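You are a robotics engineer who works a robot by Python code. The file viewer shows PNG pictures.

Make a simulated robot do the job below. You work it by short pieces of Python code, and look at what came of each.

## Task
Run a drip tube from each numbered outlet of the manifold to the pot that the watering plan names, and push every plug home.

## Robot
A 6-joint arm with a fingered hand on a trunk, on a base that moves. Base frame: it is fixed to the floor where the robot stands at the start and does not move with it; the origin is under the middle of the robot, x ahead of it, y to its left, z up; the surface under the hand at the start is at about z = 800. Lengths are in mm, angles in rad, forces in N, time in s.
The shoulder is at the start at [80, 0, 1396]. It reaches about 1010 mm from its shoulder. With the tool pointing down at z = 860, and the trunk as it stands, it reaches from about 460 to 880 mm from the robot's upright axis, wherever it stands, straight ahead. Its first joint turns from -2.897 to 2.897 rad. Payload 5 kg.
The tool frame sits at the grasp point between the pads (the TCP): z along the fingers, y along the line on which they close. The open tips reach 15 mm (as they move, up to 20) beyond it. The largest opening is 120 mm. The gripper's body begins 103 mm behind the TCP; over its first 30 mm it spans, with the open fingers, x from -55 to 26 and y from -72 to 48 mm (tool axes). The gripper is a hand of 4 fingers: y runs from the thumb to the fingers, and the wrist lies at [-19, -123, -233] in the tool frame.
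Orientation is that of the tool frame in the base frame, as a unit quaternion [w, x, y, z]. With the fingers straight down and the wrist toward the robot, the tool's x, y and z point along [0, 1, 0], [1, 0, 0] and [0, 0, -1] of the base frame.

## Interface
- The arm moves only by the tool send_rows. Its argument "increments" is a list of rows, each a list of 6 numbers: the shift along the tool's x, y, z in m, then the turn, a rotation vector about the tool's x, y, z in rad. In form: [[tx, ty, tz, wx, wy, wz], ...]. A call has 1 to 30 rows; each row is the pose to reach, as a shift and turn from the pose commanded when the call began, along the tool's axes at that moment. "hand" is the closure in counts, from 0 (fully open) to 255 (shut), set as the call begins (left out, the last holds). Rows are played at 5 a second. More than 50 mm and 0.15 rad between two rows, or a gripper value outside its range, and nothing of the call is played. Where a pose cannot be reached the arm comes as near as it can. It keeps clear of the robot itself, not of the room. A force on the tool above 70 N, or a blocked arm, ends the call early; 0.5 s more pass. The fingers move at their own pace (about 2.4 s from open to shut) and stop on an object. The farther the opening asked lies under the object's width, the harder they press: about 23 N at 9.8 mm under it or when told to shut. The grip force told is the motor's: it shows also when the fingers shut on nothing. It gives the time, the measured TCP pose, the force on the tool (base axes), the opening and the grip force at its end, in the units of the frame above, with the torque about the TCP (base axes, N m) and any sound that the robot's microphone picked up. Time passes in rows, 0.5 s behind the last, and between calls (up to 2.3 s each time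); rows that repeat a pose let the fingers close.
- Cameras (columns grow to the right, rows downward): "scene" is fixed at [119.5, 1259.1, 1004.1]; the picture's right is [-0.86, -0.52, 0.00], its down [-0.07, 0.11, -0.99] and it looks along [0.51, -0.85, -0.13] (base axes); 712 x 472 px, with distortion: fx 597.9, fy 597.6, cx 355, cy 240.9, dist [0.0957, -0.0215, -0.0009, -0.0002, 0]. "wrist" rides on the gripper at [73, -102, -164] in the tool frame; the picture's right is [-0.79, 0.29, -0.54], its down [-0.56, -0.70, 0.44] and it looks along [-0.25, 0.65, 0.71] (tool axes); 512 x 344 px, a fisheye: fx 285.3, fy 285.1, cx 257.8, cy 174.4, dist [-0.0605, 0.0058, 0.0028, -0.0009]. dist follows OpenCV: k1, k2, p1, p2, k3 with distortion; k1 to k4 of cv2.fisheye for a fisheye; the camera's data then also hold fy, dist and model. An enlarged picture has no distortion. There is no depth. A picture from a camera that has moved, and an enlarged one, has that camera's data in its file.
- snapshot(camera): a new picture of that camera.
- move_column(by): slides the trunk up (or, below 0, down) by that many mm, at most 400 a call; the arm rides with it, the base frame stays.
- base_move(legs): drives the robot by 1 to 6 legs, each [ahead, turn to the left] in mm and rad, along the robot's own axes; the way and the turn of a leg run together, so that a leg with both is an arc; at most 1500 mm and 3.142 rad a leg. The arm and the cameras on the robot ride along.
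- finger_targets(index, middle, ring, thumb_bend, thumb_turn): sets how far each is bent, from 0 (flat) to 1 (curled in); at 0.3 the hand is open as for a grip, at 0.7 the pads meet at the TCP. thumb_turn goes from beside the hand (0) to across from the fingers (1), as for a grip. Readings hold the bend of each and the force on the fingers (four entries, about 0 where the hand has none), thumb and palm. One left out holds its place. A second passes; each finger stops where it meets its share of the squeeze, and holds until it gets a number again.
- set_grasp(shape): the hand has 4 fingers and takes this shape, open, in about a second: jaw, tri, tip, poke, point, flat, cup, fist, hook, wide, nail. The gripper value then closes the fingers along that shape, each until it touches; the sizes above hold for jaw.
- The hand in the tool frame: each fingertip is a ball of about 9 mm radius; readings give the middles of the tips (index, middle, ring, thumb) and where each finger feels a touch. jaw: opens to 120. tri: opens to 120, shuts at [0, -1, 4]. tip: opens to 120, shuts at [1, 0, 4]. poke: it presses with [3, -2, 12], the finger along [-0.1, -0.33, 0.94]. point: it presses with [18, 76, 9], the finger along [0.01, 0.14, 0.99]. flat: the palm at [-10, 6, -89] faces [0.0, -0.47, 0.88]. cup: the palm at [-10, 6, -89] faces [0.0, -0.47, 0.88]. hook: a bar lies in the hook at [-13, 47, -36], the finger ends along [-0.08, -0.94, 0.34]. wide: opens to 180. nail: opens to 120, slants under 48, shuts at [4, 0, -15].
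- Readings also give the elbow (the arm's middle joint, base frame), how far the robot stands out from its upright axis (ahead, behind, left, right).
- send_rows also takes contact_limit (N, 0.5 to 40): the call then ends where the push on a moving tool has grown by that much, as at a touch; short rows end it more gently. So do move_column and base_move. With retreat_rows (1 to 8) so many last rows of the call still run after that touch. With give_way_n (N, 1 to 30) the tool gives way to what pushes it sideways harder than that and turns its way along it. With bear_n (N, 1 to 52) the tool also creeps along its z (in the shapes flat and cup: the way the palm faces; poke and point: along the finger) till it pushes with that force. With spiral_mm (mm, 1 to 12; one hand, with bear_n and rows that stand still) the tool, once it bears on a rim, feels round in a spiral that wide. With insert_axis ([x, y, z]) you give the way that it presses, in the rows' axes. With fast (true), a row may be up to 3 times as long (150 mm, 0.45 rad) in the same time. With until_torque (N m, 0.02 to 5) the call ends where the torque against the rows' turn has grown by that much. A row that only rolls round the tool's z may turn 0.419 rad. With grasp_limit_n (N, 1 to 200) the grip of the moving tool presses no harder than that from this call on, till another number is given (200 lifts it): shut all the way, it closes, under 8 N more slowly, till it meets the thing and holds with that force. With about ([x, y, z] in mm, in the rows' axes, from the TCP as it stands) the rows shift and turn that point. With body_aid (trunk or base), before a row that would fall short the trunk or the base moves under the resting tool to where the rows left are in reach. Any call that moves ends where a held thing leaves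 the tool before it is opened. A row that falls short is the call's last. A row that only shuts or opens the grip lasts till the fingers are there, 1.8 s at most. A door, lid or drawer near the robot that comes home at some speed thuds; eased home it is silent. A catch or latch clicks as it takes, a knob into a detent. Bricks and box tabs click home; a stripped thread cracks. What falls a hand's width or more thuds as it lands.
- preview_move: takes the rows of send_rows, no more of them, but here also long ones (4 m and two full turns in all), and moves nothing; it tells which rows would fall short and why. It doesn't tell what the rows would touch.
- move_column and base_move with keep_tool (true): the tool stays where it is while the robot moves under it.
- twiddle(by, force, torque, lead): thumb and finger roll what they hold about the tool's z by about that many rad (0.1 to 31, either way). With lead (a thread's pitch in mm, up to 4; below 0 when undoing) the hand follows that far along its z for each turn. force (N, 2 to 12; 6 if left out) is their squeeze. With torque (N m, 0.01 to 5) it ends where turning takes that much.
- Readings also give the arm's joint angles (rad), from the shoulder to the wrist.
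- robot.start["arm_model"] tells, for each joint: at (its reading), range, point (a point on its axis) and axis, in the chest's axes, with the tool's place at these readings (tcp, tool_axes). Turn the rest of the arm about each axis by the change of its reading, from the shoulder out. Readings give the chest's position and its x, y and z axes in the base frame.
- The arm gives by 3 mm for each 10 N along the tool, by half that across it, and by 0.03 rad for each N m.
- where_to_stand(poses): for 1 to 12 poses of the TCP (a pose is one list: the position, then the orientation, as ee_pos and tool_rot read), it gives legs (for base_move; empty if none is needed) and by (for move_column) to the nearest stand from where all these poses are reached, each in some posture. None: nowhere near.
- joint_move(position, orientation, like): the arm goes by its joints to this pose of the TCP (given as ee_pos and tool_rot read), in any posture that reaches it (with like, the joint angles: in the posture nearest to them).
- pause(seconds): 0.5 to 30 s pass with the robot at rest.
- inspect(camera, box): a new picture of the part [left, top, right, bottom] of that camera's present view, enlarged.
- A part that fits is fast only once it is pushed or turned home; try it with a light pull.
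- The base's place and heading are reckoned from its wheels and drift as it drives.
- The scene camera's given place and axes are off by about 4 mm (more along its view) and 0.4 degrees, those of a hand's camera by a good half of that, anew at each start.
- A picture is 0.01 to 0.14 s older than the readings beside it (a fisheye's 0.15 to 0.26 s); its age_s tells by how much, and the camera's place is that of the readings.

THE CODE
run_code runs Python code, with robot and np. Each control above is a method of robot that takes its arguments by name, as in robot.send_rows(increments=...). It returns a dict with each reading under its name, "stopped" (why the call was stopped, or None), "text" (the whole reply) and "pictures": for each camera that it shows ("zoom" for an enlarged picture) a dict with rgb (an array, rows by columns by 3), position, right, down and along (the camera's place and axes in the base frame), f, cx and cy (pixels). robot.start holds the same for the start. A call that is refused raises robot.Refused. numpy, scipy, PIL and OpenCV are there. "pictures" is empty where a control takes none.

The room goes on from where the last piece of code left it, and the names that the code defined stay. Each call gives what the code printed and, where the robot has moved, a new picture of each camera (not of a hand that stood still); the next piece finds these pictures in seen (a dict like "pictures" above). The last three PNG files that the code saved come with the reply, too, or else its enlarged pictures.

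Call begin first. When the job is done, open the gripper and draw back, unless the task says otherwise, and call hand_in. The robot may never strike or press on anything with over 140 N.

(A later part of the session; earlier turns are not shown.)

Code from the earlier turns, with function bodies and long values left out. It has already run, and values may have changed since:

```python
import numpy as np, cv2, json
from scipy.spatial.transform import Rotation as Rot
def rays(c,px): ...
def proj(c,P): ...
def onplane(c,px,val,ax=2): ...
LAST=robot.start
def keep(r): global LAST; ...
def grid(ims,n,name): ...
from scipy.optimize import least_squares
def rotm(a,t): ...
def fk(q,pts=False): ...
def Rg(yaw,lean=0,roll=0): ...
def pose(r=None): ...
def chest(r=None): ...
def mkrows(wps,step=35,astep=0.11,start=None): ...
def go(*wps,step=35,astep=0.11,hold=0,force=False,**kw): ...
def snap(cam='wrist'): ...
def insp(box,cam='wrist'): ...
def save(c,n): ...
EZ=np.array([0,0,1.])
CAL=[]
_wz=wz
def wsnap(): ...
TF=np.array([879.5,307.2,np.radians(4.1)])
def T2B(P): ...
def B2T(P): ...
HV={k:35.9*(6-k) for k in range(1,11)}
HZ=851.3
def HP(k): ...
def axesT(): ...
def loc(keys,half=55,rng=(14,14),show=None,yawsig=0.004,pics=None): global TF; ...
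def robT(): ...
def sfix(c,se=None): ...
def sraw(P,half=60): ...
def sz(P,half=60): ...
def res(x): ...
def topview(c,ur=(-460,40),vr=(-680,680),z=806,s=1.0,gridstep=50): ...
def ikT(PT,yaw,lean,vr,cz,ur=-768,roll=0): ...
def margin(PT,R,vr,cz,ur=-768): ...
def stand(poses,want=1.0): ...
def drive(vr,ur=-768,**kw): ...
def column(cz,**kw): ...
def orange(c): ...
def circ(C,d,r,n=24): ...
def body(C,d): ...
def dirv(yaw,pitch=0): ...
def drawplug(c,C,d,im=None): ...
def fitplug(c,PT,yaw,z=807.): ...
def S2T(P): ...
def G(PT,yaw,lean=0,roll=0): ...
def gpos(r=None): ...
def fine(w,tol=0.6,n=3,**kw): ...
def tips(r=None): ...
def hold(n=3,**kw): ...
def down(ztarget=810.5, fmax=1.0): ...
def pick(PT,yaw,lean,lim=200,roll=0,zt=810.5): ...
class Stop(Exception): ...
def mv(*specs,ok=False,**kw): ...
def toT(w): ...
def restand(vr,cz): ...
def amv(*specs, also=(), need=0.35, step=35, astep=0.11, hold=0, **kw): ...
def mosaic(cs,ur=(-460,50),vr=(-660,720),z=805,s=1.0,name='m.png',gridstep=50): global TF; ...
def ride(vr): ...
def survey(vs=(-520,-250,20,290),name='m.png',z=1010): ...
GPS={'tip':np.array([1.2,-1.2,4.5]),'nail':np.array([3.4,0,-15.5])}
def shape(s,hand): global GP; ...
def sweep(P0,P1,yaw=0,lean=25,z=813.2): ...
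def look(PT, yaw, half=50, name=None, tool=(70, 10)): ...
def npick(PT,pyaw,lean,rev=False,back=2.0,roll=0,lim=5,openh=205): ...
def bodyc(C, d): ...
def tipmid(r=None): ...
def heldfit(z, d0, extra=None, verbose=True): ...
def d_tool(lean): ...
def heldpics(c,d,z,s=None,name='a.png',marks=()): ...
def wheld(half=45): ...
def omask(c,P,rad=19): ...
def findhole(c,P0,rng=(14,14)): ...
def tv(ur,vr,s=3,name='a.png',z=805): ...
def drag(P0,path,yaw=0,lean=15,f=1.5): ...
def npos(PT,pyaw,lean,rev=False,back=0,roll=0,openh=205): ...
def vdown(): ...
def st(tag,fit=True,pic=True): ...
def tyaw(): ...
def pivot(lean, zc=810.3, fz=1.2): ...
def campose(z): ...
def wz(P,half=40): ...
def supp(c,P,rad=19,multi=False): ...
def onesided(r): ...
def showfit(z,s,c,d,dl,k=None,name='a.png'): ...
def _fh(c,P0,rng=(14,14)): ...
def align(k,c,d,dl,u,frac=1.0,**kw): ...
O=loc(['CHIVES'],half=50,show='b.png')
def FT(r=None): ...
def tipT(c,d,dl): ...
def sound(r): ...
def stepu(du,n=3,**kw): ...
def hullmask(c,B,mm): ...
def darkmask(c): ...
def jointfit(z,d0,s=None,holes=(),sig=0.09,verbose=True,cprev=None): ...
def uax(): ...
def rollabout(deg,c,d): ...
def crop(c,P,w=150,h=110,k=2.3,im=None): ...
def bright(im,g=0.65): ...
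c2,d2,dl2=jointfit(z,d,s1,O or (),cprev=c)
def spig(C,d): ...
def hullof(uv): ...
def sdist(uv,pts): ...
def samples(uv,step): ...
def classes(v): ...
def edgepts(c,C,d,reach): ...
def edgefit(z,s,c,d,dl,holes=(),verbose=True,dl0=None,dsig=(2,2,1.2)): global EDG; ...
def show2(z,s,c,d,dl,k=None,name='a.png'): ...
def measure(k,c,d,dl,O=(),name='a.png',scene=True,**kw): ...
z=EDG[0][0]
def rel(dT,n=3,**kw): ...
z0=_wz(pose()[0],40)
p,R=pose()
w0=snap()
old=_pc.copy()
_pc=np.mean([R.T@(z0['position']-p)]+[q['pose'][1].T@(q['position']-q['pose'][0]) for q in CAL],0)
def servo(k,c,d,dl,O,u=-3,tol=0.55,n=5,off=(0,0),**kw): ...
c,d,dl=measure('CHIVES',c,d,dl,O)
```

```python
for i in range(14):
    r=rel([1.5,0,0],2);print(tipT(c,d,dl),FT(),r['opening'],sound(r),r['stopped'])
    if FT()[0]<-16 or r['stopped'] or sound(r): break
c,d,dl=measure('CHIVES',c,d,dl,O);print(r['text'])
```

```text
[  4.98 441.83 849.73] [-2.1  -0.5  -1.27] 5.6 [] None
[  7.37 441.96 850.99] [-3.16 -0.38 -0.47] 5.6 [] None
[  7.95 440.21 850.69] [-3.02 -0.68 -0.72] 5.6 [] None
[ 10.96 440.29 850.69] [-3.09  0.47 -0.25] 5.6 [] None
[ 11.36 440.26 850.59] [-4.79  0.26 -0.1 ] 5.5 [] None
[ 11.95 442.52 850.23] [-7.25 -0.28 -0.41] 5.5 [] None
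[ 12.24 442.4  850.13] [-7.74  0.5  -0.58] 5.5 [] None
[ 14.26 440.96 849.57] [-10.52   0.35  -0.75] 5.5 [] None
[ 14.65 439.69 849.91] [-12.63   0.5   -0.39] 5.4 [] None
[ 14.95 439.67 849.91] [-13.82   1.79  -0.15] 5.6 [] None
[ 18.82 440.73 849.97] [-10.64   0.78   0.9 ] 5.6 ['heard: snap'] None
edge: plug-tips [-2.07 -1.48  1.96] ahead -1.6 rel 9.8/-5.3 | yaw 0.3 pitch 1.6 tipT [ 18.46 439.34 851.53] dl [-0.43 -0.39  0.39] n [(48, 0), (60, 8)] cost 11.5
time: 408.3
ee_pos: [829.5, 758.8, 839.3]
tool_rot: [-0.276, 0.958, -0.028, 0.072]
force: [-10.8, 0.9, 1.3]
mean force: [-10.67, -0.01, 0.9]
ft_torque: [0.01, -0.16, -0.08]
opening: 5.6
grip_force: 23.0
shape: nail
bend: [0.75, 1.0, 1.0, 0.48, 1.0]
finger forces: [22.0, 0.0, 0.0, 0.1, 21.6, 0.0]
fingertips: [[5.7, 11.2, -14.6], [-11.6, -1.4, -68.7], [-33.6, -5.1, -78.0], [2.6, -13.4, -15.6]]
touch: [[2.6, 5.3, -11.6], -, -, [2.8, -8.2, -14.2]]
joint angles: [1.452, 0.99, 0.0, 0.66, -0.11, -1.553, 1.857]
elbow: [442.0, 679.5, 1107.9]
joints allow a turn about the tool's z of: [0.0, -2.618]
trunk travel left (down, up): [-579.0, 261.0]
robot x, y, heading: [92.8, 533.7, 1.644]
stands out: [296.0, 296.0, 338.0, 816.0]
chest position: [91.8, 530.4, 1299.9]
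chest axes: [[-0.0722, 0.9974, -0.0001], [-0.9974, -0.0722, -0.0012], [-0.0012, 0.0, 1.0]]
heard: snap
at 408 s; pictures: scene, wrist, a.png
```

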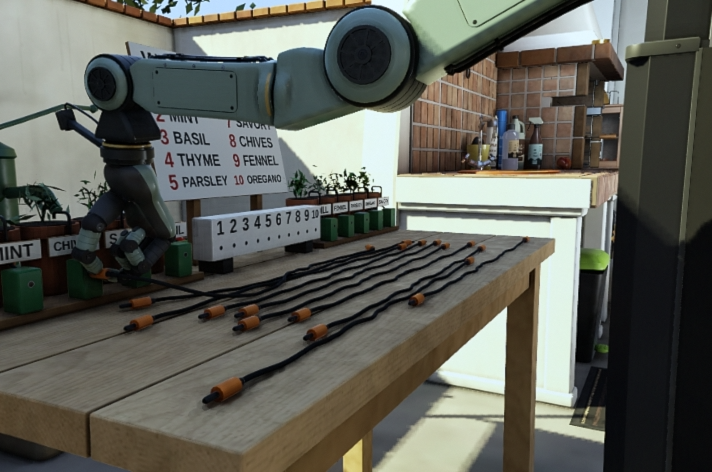

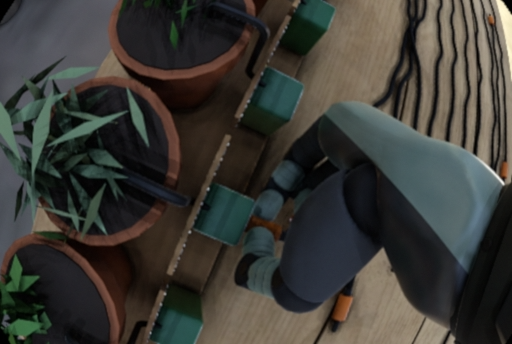

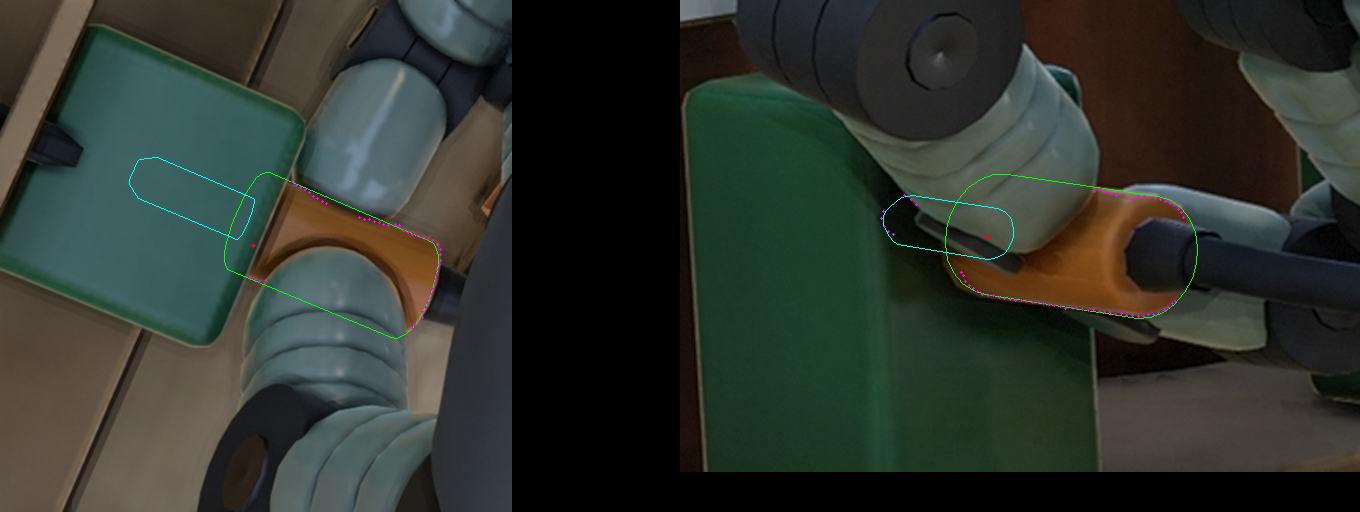

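```python
def pulltest(f=3.0):
    for i in range(9):
        r=rel([-1.5 if FT()[0]<-3 else -1.0,0,0],2)
        if FT()[0]>f or sound(r): break
    print('pull',FT(),sound(r));ok=FT()[0]>f and not sound(r)
    rel([1.5,0,0],1);return ok
def release(h=205):
    hold(5,hand=h);p,R=pose();eu,ev=axesT()
    up=-R[:,2]-eu*(-R[:,2]@eu);up/=np.linalg.norm(up)
    r=go((p+22*up-3*eu,R),(p+30*up-35*eu+[0,0,12],R),step=8,force=True,contact_limit=6)
    if r['stopped']: raise Stop(r['stopped'])
print(pulltest());release()
amv(([-110,400,915],50,10,0),hold=3)
O=loc(['MINT','SAGE'],half=45)
z=wz(HP('CHIVES')-15*axesT()[0],40);s1=sz(HP('CHIVES')-15*axesT()[0])
C=T2B([-13,442,HZ]);grid([drawplug(z,C,axesT()[0]),bright(drawplug(s1,C,axesT()[0]))],2,'a.png')
```

```text
pull [3.75 2.13 0.5 ] []
True
loc ['MINT', 'SAGE'] shift [-0.35 -1.17] yaw 4.32 maxres 0.24
at 420 s; pictures: scene, wrist, a.png
```

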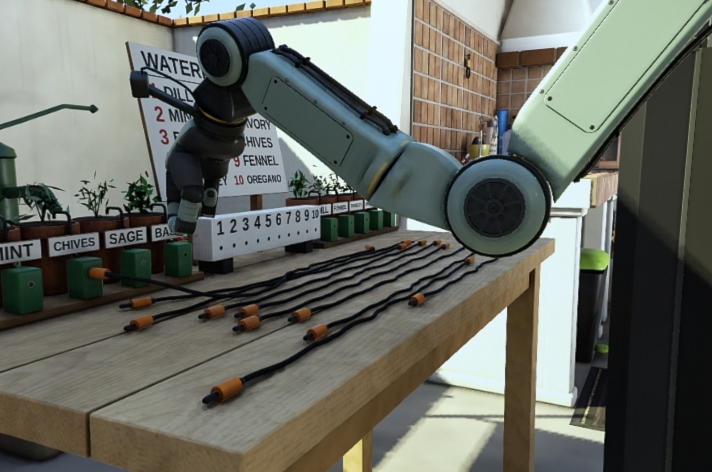

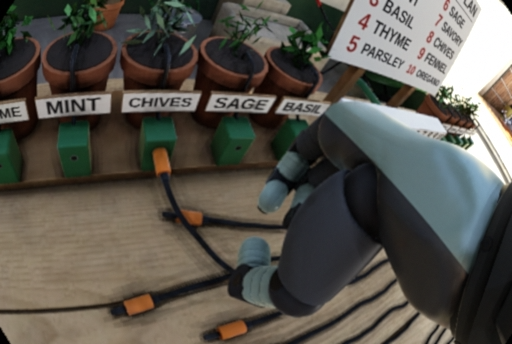

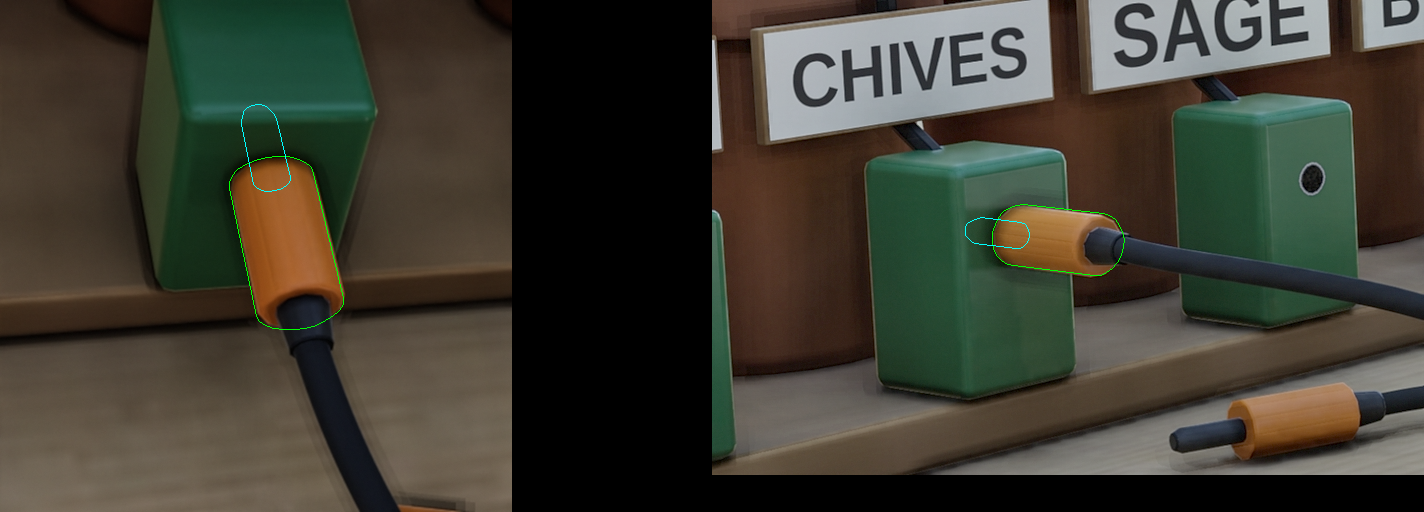

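```python
def survey(vs=(380,100,-180,-460),name='m.png',z=1020,u=-280,relocs=True):
    v0=vs[0];amv(([u,v0,z],75,0),hold=1);cs=[];off=robT()[1]-gpos()[1]
    for v in vs:
        if v!=v0: ride(v+off)
        hold(2)
        if relocs:
            ks=[k for k in HV if k not in DONE and -40<HV[k]-v<230]
            ks=sorted(ks,key=lambda k:(not isinstance(k,str),abs(HV[k]-v-80)))[:2]
            if ks: loc(ks,half=32,rng=(15,15))
        cs.append((wsnap(),TF.copy()))
    mosaic(cs,name=name);return cs
DONE={'CHIVES'}
def loc(keys,half=55,rng=(14,14),show=None,yawsig=0.004,pics=None,verbose=True):
    global TF
    zs=pics or [wz(HP(k),half) for k in keys];O=[]
    for z in zs:
        for k in HV:
            if k in DONE: continue
            uv=proj(z,HP(k))[0]
            if (HP(k)-z['position'])@z['along']>0 and 0<uv[0]<512 and 0<uv[1]<512:
                h=findhole(z,HP(k),rng)
                if h: O.append((z,k,h[0]))
    if show:
        ims=[]
        for z in zs:
            im=z['rgb'].copy()
            for zz,k,uv in O:
                if zz is z: cv2.circle(im,(int(uv[0]),int(uv[1])),2,(255,0,0),-1)
            ims.append(im)
        grid(ims,len(ims),show)
    if not O: print('loc: no holes');return None
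    T0=TF.copy();Q=np.array([onplane(z,uv,HZ)[0] for z,k,uv in O]);vs=np.array([HV[k] for z,k,uv in O])
    def rs(t): return np.r_[(np.c_[t[0]-vs*np.sin(t[2]),t[1]+vs*np.cos(t[2])]-Q[:,:2]).ravel()/0.6,(t[2]-T0[2])/yawsig]
    s=least_squares(rs,T0,loss='soft_l1',x_scale=[1,1,0.003]);before=HP(O[0][1]);TF=s.x
    e=np.abs(rs(TF)[:-1]).reshape(-1,2).max(1)*0.6
    if verbose: print('loc',[k for z,k,uv in O],'shift',HP(O[0][1])[:2]-before[:2],'yaw',round(np.degrees(TF[2]),2),'maxres %.1f'%e.max())
    return [o for o,x in zip(O,e) if x<1.5]
cs=survey();print(robT(),LAST['chest position'])
```

```text
stand [-762.05  277.55   -0.12] 1377.8
loc ['MINT', 'SAGE'] shift [ 0.84 -1.11] yaw 4.35 maxres 0.3
loc ['BASIL', 1, 2] shift [-2.19 -1.32] yaw 4.35 maxres 0.1
loc [8, 9, 10, 6, 7, 8, 9] shift [-0.48 -4.12] yaw 4.32 maxres 0.2
loc ['PARSLEY', 'FENNEL'] shift [-0.21 -3.54] yaw 4.34 maxres 0.2
[-770.51 -562.57   -0.03] [148.5, -317.0, 1378.3]
at 433 s; pictures: scene, wrist, m.png
```

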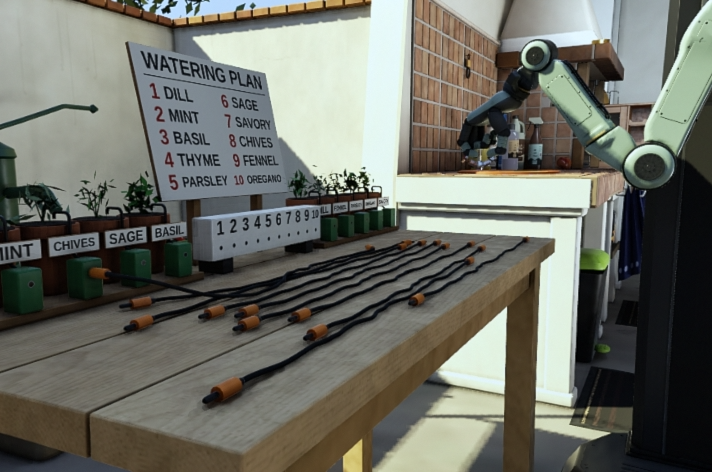

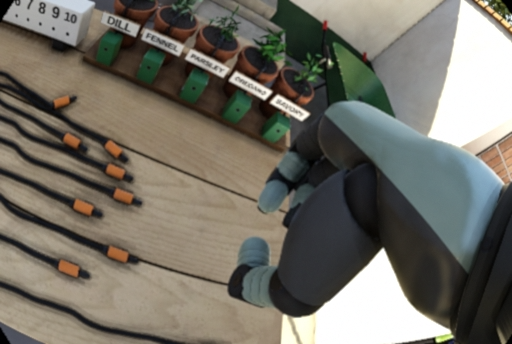

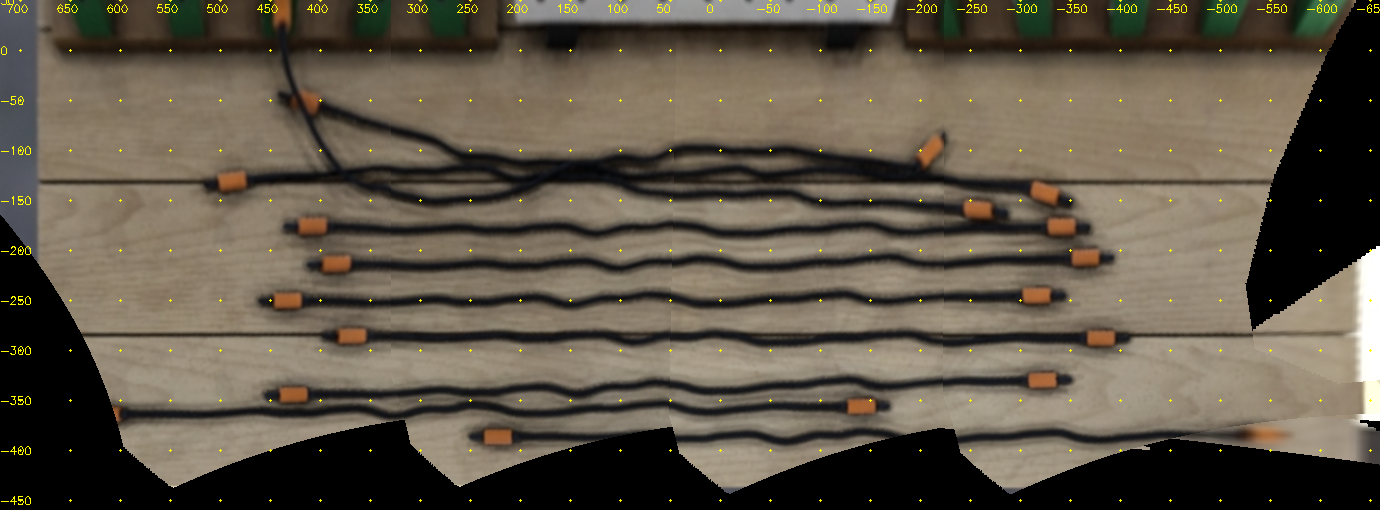

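```python
shape('tip',250)
amv(([-200,-400,950],70,5));ride(-200)
P,y,im=look([-100,-210],-35,half=50);O=loc(['DILL',9],half=45)
grid([im,tv((-200,0),(-300,-60),s=2.5,name=None)],2,'a.png');save(bright(sz(T2B([-110,-200,810]))['rgb']),'b.png')
```

```text
plug [-103.32 -201.12  807.  ] yaw -42.6 rms 0.22
loc ['DILL', 8, 9, 10] shift [0.91 7.26] yaw 4.45 maxres 0.3
at 445 s; pictures: scene, wrist, a.png, b.png
```

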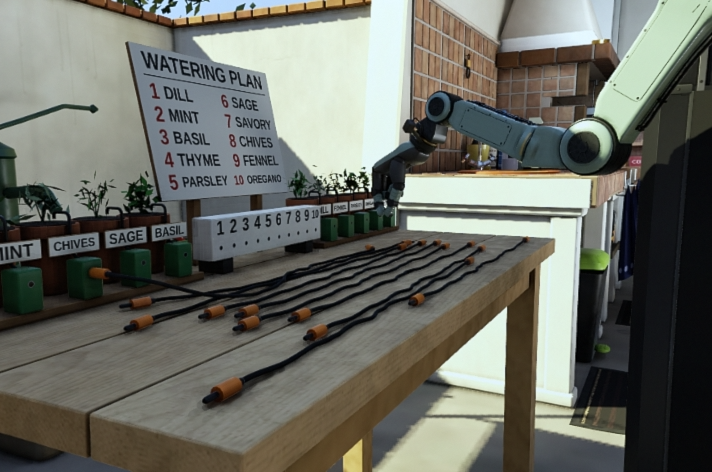

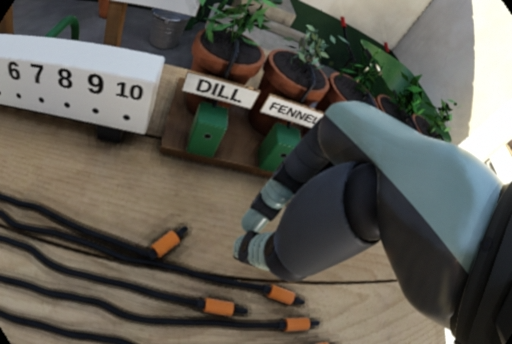

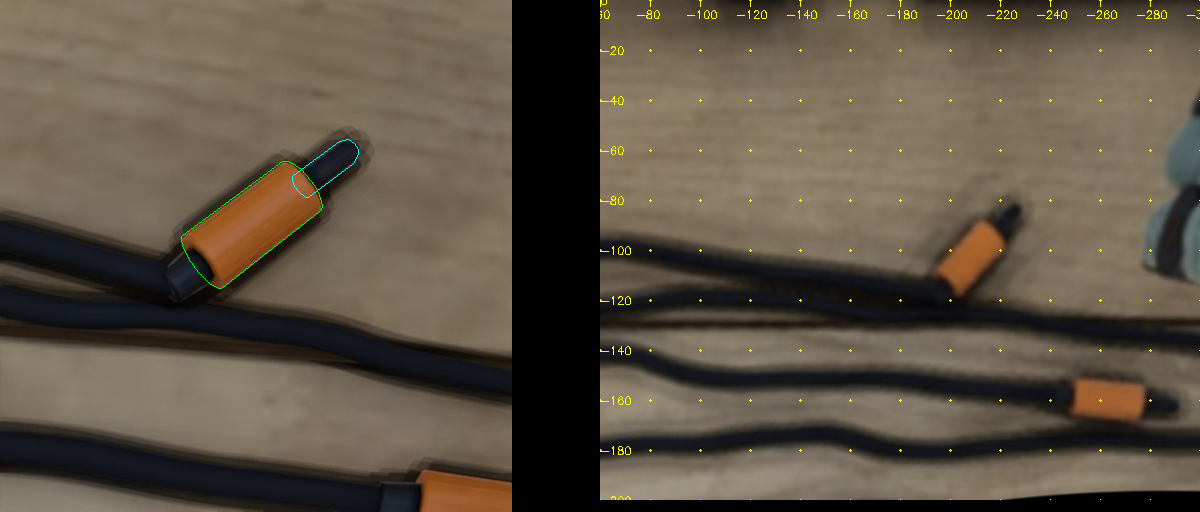

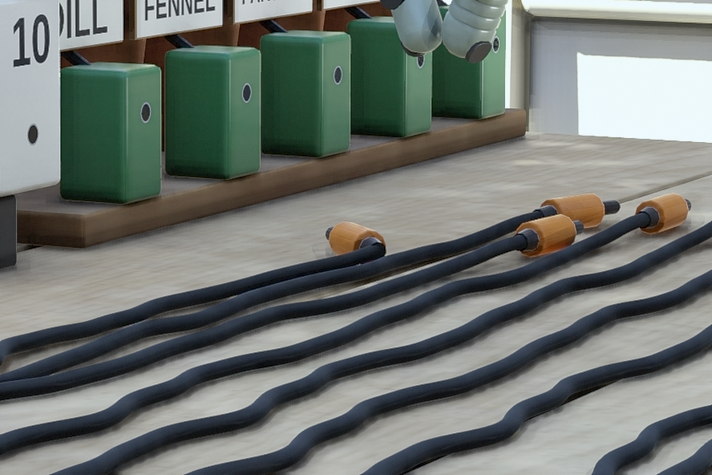

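```python
P,y,im=look([-103,-208],-42,half=50)
drag(tuple(P[:2]),[(P[0]+18,P[1]+2),(P[0]+32,P[1]+12)],yaw=y+90,lean=10)
P,y,im=look([P[0]+32,P[1]+12],-35,half=50)
grid([im,tv((-200,0),(-300,-60),s=2.5,name=None)],2,'a.png')
for lean in (0,10,25): print(lean,stand([([P[0],P[1],812],Rg(y,lean)),([P[0],P[1],850],Rg(y,lean))]))
```

```text
plug [-104.94 -210.27  807.  ] yaw -42.8 rms 0.14
on [-106.98 -211.48  822.69] [-0.1, -0.07, 0.28]
end [ -73.72 -197.82  824.49] [0.0, -0.6, 4.0]
plug [ -76.5  -205.49  807.  ] yaw -43.9 rms 0.14
0 (np.float64(-202.13466710052919), np.float64(1220.0), np.float64(-1.6362260600381524))
10 (np.float64(-202.13466710052919), np.float64(1220.0), np.float64(-0.6209677028395526))
25 (np.float64(-120.0), np.float64(1220.0), np.float64(0.7671846150808187))
at 458 s; pictures: scene, wrist, a.png
```

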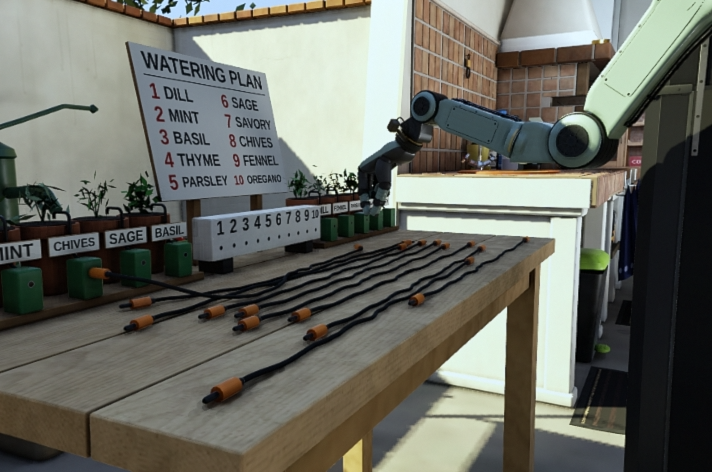

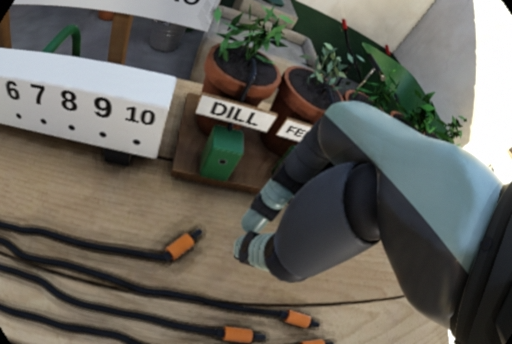

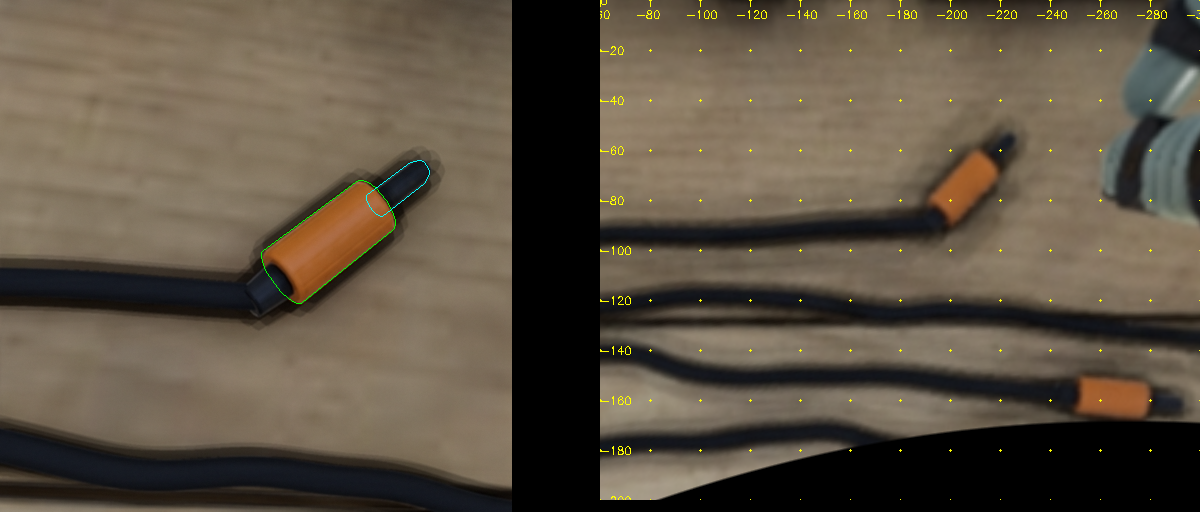

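```python
V_,C_=np.meshgrid(np.arange(-700,701,20.),np.arange(1180,1561,20.))
for ur in (-768,-680,-600):
  print('base u',ur)
  for u in (-70,-120,-180,-250,-330,-390):
    s=''
    for yaw in (-90,-75,-60,-45,-30,-15,0,15,165,180,195):
        m=np.minimum(margin([u,0,797],Rg(yaw,0),V_,C_,ur),margin([u,0,825],Rg(yaw,0),V_,C_,ur));i=np.unravel_index(m.argmax(),m.shape)
        s+=f' {yaw}:{m[i]:.1f}'+(f'({V_[i]:.0f},{C_[i]:.0f})' if m[i]>0.2 and yaw<100 else '')
    print('  ',u,s)
```

```text
base u -768
   -70  -90:-3.7 -75:-3.3 -60:-2.7 -45:-1.8 -30:-0.6 -15:0.6(40,1180) 0:1.7(60,1200) 15:2.2(40,1260) 165:1.6 180:0.4 195:-0.8
   -120  -90:-1.8 -75:-1.4 -60:-0.7 -45:-0.2 -30:0.6(200,1180) -15:1.6(180,1220) 0:2.5(100,1280) 15:3.0(100,1320) 165:2.4 180:1.9 195:1.0
   -180  -90:-0.7 -75:-0.6 -60:-0.3 -45:0.4(180,1300) -30:1.3(200,1300) -15:2.4(220,1300) 0:3.2(100,1360) 15:3.8(120,1380) 165:3.2 180:2.7 195:1.9
   -250  -90:-0.3 -75:-0.2 -60:0.4(220,1360) -45:1.2(240,1360) -30:2.2(280,1340) -15:3.3(220,1380) 0:4.1(120,1420) 15:4.8(40,1440) 165:4.2 180:3.7 195:2.8
   -330  -90:0.2(-140,1500) -75:0.5(180,1460) -60:1.1(260,1420) -45:2.0(240,1440) -30:3.1(300,1400) -15:4.2(260,1420) 0:5.2(160,1460) 15:5.8(100,1480) 165:5.2 180:4.7 195:3.8
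   -390  -90:0.6(60,1540) -75:1.0(200,1500) -60:1.7(280,1460) -45:2.7(280,1460) -30:3.8(300,1440) -15:4.9(260,1460) 0:5.8(200,1480) 15:6.1(40,1520) 165:5.9 180:5.3 195:4.5
base u -680
   -70  -90:-1.0 -75:-0.7 -60:-0.5 -45:0.2(220,1220) -30:1.0(180,1280) -15:2.1(200,1280) 0:2.9(160,1320) 15:3.5(100,1360) 165:3.0 180:2.5 195:1.6
   -120  -90:-0.6 -75:-0.4 -60:-0.0 -45:0.7(240,1300) -30:1.7(260,1300) -15:2.8(240,1320) 0:3.6(140,1380) 15:4.1(140,1400) 165:3.7 180:3.2 195:2.3
   -180  -90:-0.2 -75:-0.0 -60:0.5(280,1340) -45:1.4(240,1380) -30:2.4(280,1360) -15:3.5(280,1360) 0:4.4(160,1420) 15:4.8(160,1440) 165:4.4 180:3.9 195:3.0
   -250  -90:0.3(-180,1500) -75:0.5(80,1500) -60:1.2(240,1440) -45:2.1(280,1420) -30:3.2(280,1420) -15:4.3(240,1440) 0:5.3(180,1460) 15:5.8(120,1480) 165:5.2 180:4.8 195:3.8
   -330  -90:0.9(-180,1560) -75:1.2(140,1540) -60:2.0(240,1500) -45:2.9(360,1420) -30:4.1(260,1480) -15:5.3(280,1460) 0:6.1(160,1500) 15:6.1(220,1500) 165:6.1 180:5.8 195:4.8
   -390  -90:1.2(-340,1540) -75:1.8(220,1540) -60:2.6(260,1520) -45:3.6(320,1480) -30:4.8(300,1480) -15:6.0(240,1500) 0:6.1(160,1540) 15:6.1(260,1520) 165:6.1 180:6.1 195:5.5
base u -600
   -70  -90:-0.4 -75:-0.2 -60:0.2(160,1380) -45:1.0(220,1360) -30:2.1(260,1340) -15:3.1(260,1340) 0:4.0(160,1400) 15:4.4(160,1420) 165:4.1 180:3.5 195:2.7
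   -120  -90:-0.1 -75:0.1 -60:0.7(260,1380) -45:1.6(300,1360) -30:2.6(280,1380) -15:3.7(280,1380) 0:4.6(160,1440) 15:5.2(80,1460) 165:4.8 180:4.1 195:3.2
   -180  -90:0.4(-20,1520) -75:0.6(120,1500) -60:1.3(260,1440) -45:2.2(320,1400) -30:3.3(320,1400) -15:4.4(280,1420) 0:5.3(140,1480) 15:5.8(160,1480) 165:5.4 180:4.8 195:4.0
   -250  -90:0.9(-180,1560) -75:1.2(140,1540) -60:2.0(240,1500) -45:2.9(360,1420) -30:4.1(260,1480) -15:5.3(280,1460) 0:6.1(160,1500) 15:6.1(220,1500) 165:6.1 180:5.8 195:4.8
   -330  -90:1.3(-320,1560) -75:2.0(240,1540) -60:2.7(240,1540) -45:3.8(260,1520) -30:5.0(280,1500) -15:6.1(260,1500) 0:6.1(200,1540) 15:6.0(280,1520) 165:6.1 180:6.1 195:5.8
   -390  -90:1.8(240,1560) -75:2.5(240,1560) -60:3.4(340,1500) -45:4.6(320,1500) -30:5.8(260,1520) -15:6.1(320,1500) 0:6.1(340,1500) 15:6.0(340,1500) 165:6.1 180:6.1 195:6.0
at 458 s; pictures: none, as the robot has not moved
```

```python
c0=sfix(snap('scene'));print(robT())
def onT(c,px,val,ax):
    o=B2T(c['position']);d=rays(c,px)@rotm(EZ,TF[2]);return o+d*((val-o[ax])/d[:,ax])[:,None]
for v in (-200,-300,-400): print(v,onT(c0,[[641,300],[637,440],[645,130]],v,1))
a=insp([0,330,560,472],'scene');b=insp([480,60,712,472],'scene')
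save(bright(a['rgb'],0.55),'a.png');save(bright(b['rgb'],0.5),'b.png')
print(B2T(onplane(c0,[[20,450],[360,472],[520,472]],0)))
```

```text
[-767.82 -202.13   -0.37]
-200 [[-655.2  -200.    747.96]
 [-659.17 -200.    482.94]
 [-644.23 -200.   1052.42]]
-300 [[-652.35 -300.    727.  ]
 [-656.65 -300.    439.97]
 [-640.47 -300.   1056.75]]
-400 [[-649.5  -400.    706.04]
 [-654.13 -400.    397.  ]
 [-636.71 -400.   1061.09]]
[[1285.19 -279.51    0.  ]
 [ 145.23 -650.68   -0.  ]
 [-312.85 -892.85    0.  ]]
at 458 s; pictures: a.png, b.png
```

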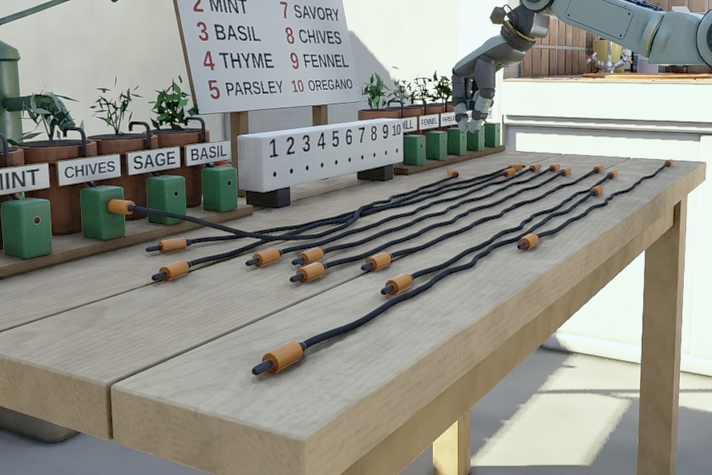

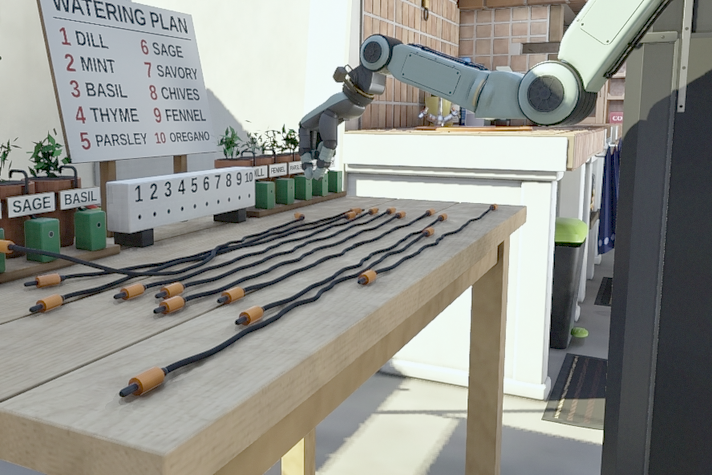

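```python
amv(([-200,-150,930],80,0),([-400,150,950],110,0),([-570,230,930],120,0),hold=2)
w=wsnap();print(robT(),LAST['chest position'])
a=topview(w,(-800,200),(-700,900),z=0,s=0.5,gridstep=100)
amv(([-570,230,930],70,0),hold=2)
w2=wsnap();b=topview(w2,(-800,200),(-700,900),z=0,s=0.5,gridstep=100)
grid([w,w2],2,'a.png');grid([a,b],2,'b.png')
```

```text
[-767.82 -202.13   -0.37] [122.9, 50.9, 1378.2]
stand [-767.82 -202.13   -0.37] 1518.1
at 467 s; pictures: scene, wrist, a.png, b.png
```

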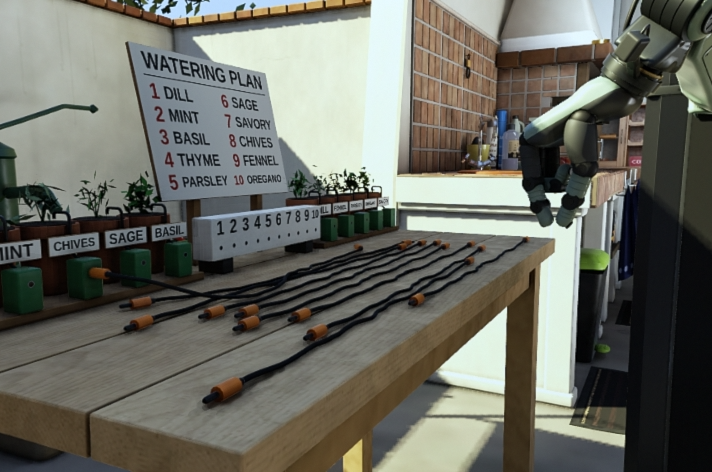

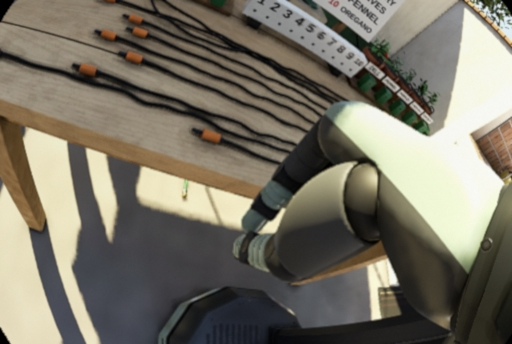

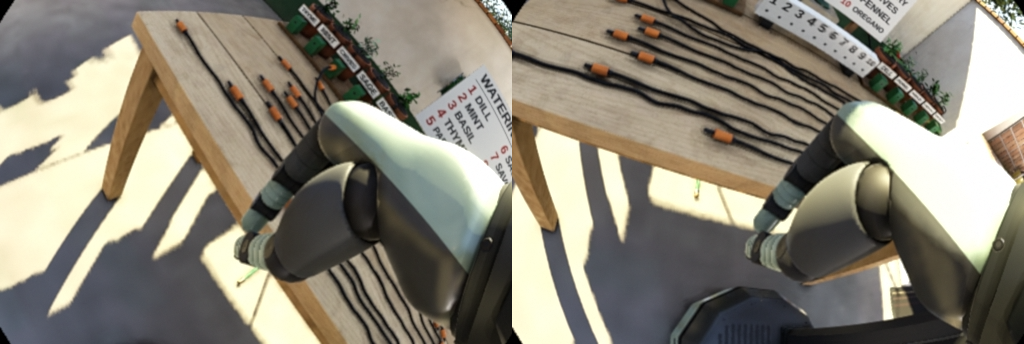

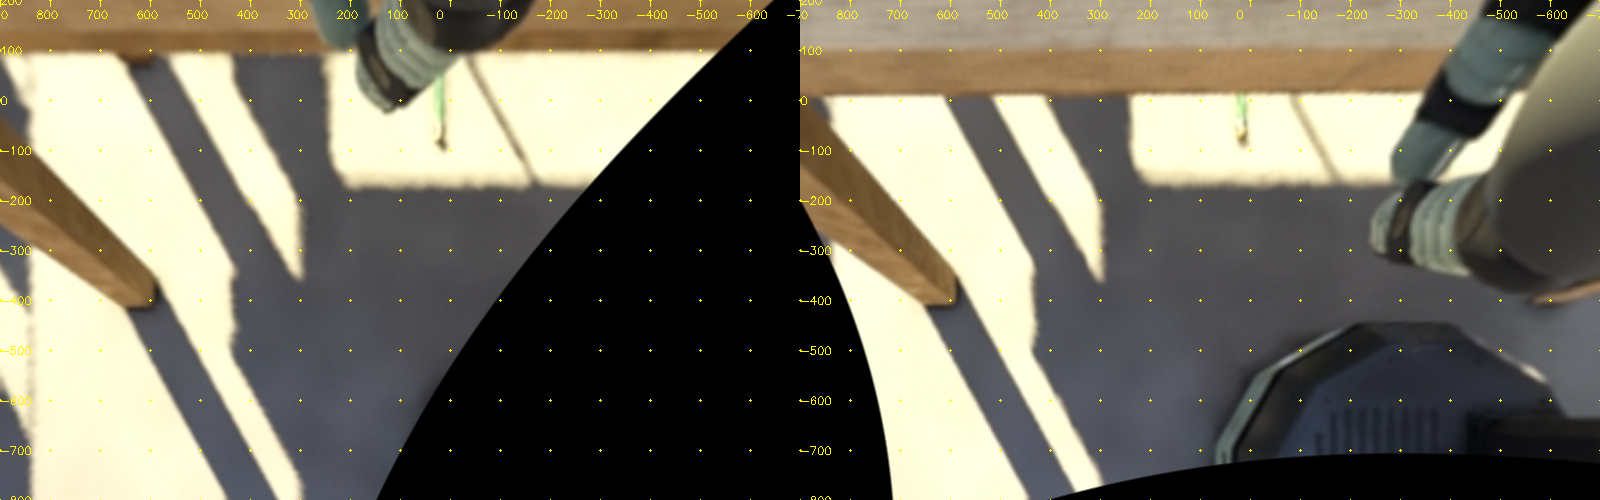

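```python
def best(specs,ur,vlim):
    V,C=np.meshgrid(np.arange(vlim[0],vlim[1]+1,10.),np.arange(1180,1561,10.))
    m=np.min([margin(np.array(s[0],float)-Rg(*s[1:])@GPS['nail'],Rg(*s[1:]),V,C,ur) for s in specs],0);i=np.unravel_index(m.argmax(),m.shape)
    return f'{m[i]:.1f}({V[i]:.0f},{C[i]:.0f})'
for ur in (-620,):
    vl=(-270,300)
    for k in ('THYME','MINT',1,10,'OREGANO','SAVORY'):
        print(k,[best([([u,HV[k],851],0,l,ro) for u in(-100,-10)],ur,vl) for l,ro in((10,30),(20,30),(10,0),(15,-27))])
    for P_ in ((-100,-325),(-140,-325),(-175,-345),(-205,-369),(-243,-321),(-285,-384),(-328,-327),(-354,-149),(-386,-509),(-100,-150),(-200,-150)):
        print(P_,[(yaw,best([([*P_,z],yaw,0) for z in(810,835)],ur,vl)) for yaw in(-90,-75,-60,-45,-30)])
    for P_ in ((-365,613),(-344,428),(-385,220),(-130,490),(-54,420)): print(P_,best([([*P_,z],90,l) for z in(810,860) for l in (0,25)],ur,vl))
```

```text
THYME ['2.4(290,1410)', '3.4(300,1410)', '0.5(300,1380)', '-0.8(300,1300)']
MINT ['3.0(300,1440)', '4.0(300,1430)', '1.3(300,1410)', '0.1(300,1350)']
1 ['3.5(170,1440)', '4.5(180,1440)', '3.6(260,1410)', '2.6(230,1390)']
10 ['3.5(-150,1440)', '4.4(-150,1440)', '3.6(-70,1410)', '2.6(-90,1390)']
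OREGANO ['2.5(-270,1350)', '3.1(-270,1380)', '3.0(-270,1390)', '2.4(-270,1390)']
SAVORY ['1.7(-270,1280)', '2.3(-270,1320)', '2.5(-270,1350)', '2.2(-270,1370)']
(-100, -325) [(-90, '-0.4(-250,1390)'), (-75, '-0.1(-230,1400)'), (-60, '0.4(-110,1360)'), (-45, '1.2(-60,1340)'), (-30, '2.2(-50,1340)')]
(-140, -325) [(-90, '-0.1(-240,1440)'), (-75, '0.2(-240,1450)'), (-60, '0.8(-80,1390)'), (-45, '1.6(-50,1380)'), (-30, '2.7(-20,1360)')]
(-175, -345) [(-90, '0.2(-240,1470)'), (-75, '0.5(-190,1460)'), (-60, '1.1(-110,1430)'), (-45, '2.0(-40,1390)'), (-30, '3.1(-50,1400)')]
(-205, -369) [(-90, '0.4(-270,1500)'), (-75, '0.7(-250,1500)'), (-60, '1.4(-140,1460)'), (-45, '2.3(-70,1420)'), (-30, '3.4(-60,1410)')]
(-243, -321) [(-90, '0.7(-270,1540)'), (-75, '1.1(-150,1510)'), (-60, '1.8(-60,1470)'), (-45, '2.7(-60,1470)'), (-30, '3.9(-20,1440)')]
(-285, -384) [(-90, '1.0(-260,1550)'), (-75, '1.4(-250,1550)'), (-60, '2.2(-150,1510)'), (-45, '3.2(-100,1480)'), (-30, '4.4(-80,1460)')]
(-328, -327) [(-90, '1.3(-170,1560)'), (-75, '1.8(-160,1560)'), (-60, '2.6(-20,1490)'), (-45, '3.7(-30,1490)'), (-30, '4.9(-30,1480)')]
(-354, -149) [(-90, '1.4(40,1560)'), (-75, '2.1(70,1550)'), (-60, '2.9(160,1500)'), (-45, '4.0(130,1510)'), (-30, '5.2(160,1480)')]
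(-386, -509) [(-90, '1.6(-270,1550)'), (-75, '2.3(-270,1550)'), (-60, '3.2(-200,1510)'), (-45, '4.4(-180,1490)'), (-30, '5.6(-240,1510)')]
(-100, -150) [(-90, '-0.3(-170,1410)'), (-75, '-0.1(-30,1390)'), (-60, '0.4(30,1380)'), (-45, '1.2(100,1350)'), (-30, '2.2(140,1330)')]
(-200, -150) [(-90, '0.4(-120,1510)'), (-75, '0.7(-10,1490)'), (-60, '1.4(90,1450)'), (-45, '2.3(130,1430)'), (-30, '3.4(170,1400)')]
(-365, 613) 5.4(140,1490)
(-344, 428) 5.4(-50,1480)
(-385, 220) 5.4(-230,1510)
(-130, 490) 5.4(300,1480)
(-54, 420) 4.6(270,1440)
at 467 s; pictures: none, as the robot has not moved
```

```python
LANE=-620;VLIM=(-265,295)
u,v,h=robT();a=np.arctan2(-(LANE-u),40-v);dd=np.hypot(LANE-u,40-v)
r=keep(robot.base_move(legs=[[0,float(a-np.radians(h))],[float(dd),0],[0,float(-a)]]));print(r['stopped'],robT(),r['stands out'])
def drive(vr,ur=None,**kw):
    ur=LANE if ur is None else ur;vr=float(np.clip(vr,*VLIM))
    u,v,h=robT();h=np.radians(h);d=vr-v
    if abs(d)<3: return LAST
    uend=u-d*np.sin(h)
    a=np.clip(np.arctan(-(ur-u)/d),-0.035,0.035) if abs(ur-uend)>6 and abs(d)>80 else h
    legs=([[0,float(a-h)]] if abs(a-h)>0.008 else [])+[[float(d),0]]
    r=keep(robot.base_move(legs=legs,**kw))
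    if r['stopped']: print('DRIVE STOPPED',r['stopped'])
    return r
def amv(*specs,also=(),need=0.35,step=35,astep=0.11,hold=0,want=1.0,**kw):
    ps=mkrows([G(*s) for s in specs],step,astep);extra=[toT(G(*s)) for s in also]
    for it in range(8):
        T=[toT(pose())]+[toT(w) for w in ps]+extra
        u0,v0,_=robT();c0=LAST['chest position'][2]
        V,C=np.meshgrid(np.r_[v0,np.arange(VLIM[0],VLIM[1]+1,20.)],np.r_[c0,np.arange(1220,1561,15.)])
        M=np.array([margin(P,R,V,C,u0) for P,R in T]);M[0]+=0.2;M=np.minimum.accumulate(M,0)
        n=(M>=need).sum(0)
        if n[0,0]==len(T): i=(0,0)
        else:
            nb=n.max()
            if nb<2: raise Stop('out of reach')
            sc=np.where(n==nb,np.minimum(M[nb-1],max(want,need)+0.5),-9)-np.abs(V-v0)/1500-np.abs(C-c0)/2000-0.1*(V!=v0)-0.02*(C!=c0)
            i=np.unravel_index(sc.argmax(),sc.shape)
            if i!=(0,0): restand(V[i],C[i])
        k=min(n[i]-1,len(ps));part,ps=ps[:k],ps[k:]
        if part:
            r=go(*part,step=49,astep=0.145,hold=hold if not ps else 0,**kw)
            if r['stopped']: raise Stop(r['stopped'])
        if not ps and (n[i]==len(T) or not part): return LAST
        if not ps and not extra: return LAST
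    raise Stop('too many stands')
amv(([-280,250,1000],75,0),hold=3)
O=loc(['BASIL','SAGE'],half=40,rng=(25,25),yawsig=0.03,show='a.png');print(robT(),LAST['chest position'])
```

```text
None [-619.47   41.6    -0.19] [560.0, 296.0, 338.0, 338.0]
loc ['BASIL', 'SAGE'] shift [-2.75  6.15] yaw 4.75 maxres 0.0
[-618.44   38.58   -0.56] [252.1, 303.9, 1518.0]
at 476 s; pictures: scene, wrist, a.png
```

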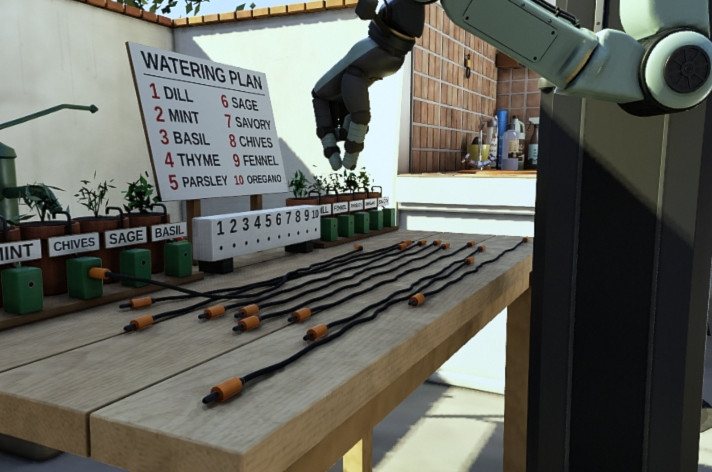

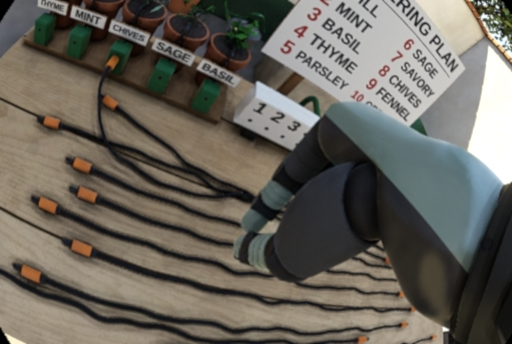

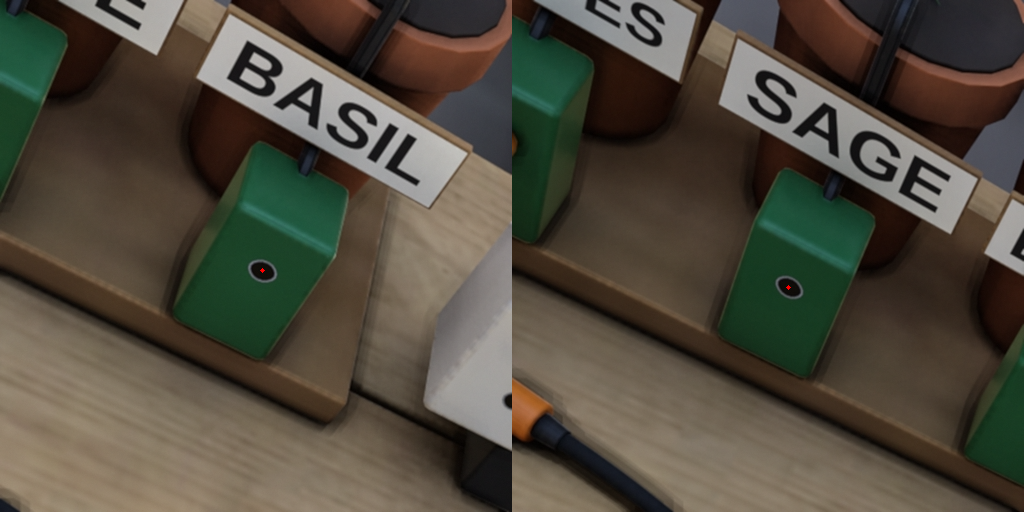

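```python
print(LAST['pictures'].keys())
rows=[]
for i in range(6):
    r=rel([3,0,0],3);w=snap();p,R=pose();pc,Rc=campose(w)
    cp,cR=chest();pk=cR@fk(np.array(r['joint angles']))[0]+cp
    rows.append(np.r_[B2T(p),B2T(pc),B2T(pk)]-np.tile([3*i,0,0],3))
rows=np.array(rows);print(rows-rows.mean(0));print(rows.mean(0))
```

```text
dict_keys([])
[[-0.59 -0.16 -1.07  0.35 -1.49 -0.46  0.11 -0.86 -0.36]
 [ 0.25  0.22 -0.67  0.98  0.27 -0.57  1.17  0.02  0.02]
 [ 0.33 -0.14 -0.07  0.32 -0.03 -0.88 -0.09 -0.07 -0.89]
 [-0.11  0.45  0.43 -0.54  0.48  0.87 -0.68 -0.22  0.49]
 [-0.41  0.33  0.83 -0.18  0.16  0.43 -0.16  0.6   0.51]
 [ 0.52 -0.7   0.53 -0.92  0.62  0.61 -0.36  0.54  0.23]]
[-274.15  242.96 1004.77 -274.07  243.77 1005.62 -273.06  243.68 1004.97]
at 481 s; pictures: scene, wrist
```

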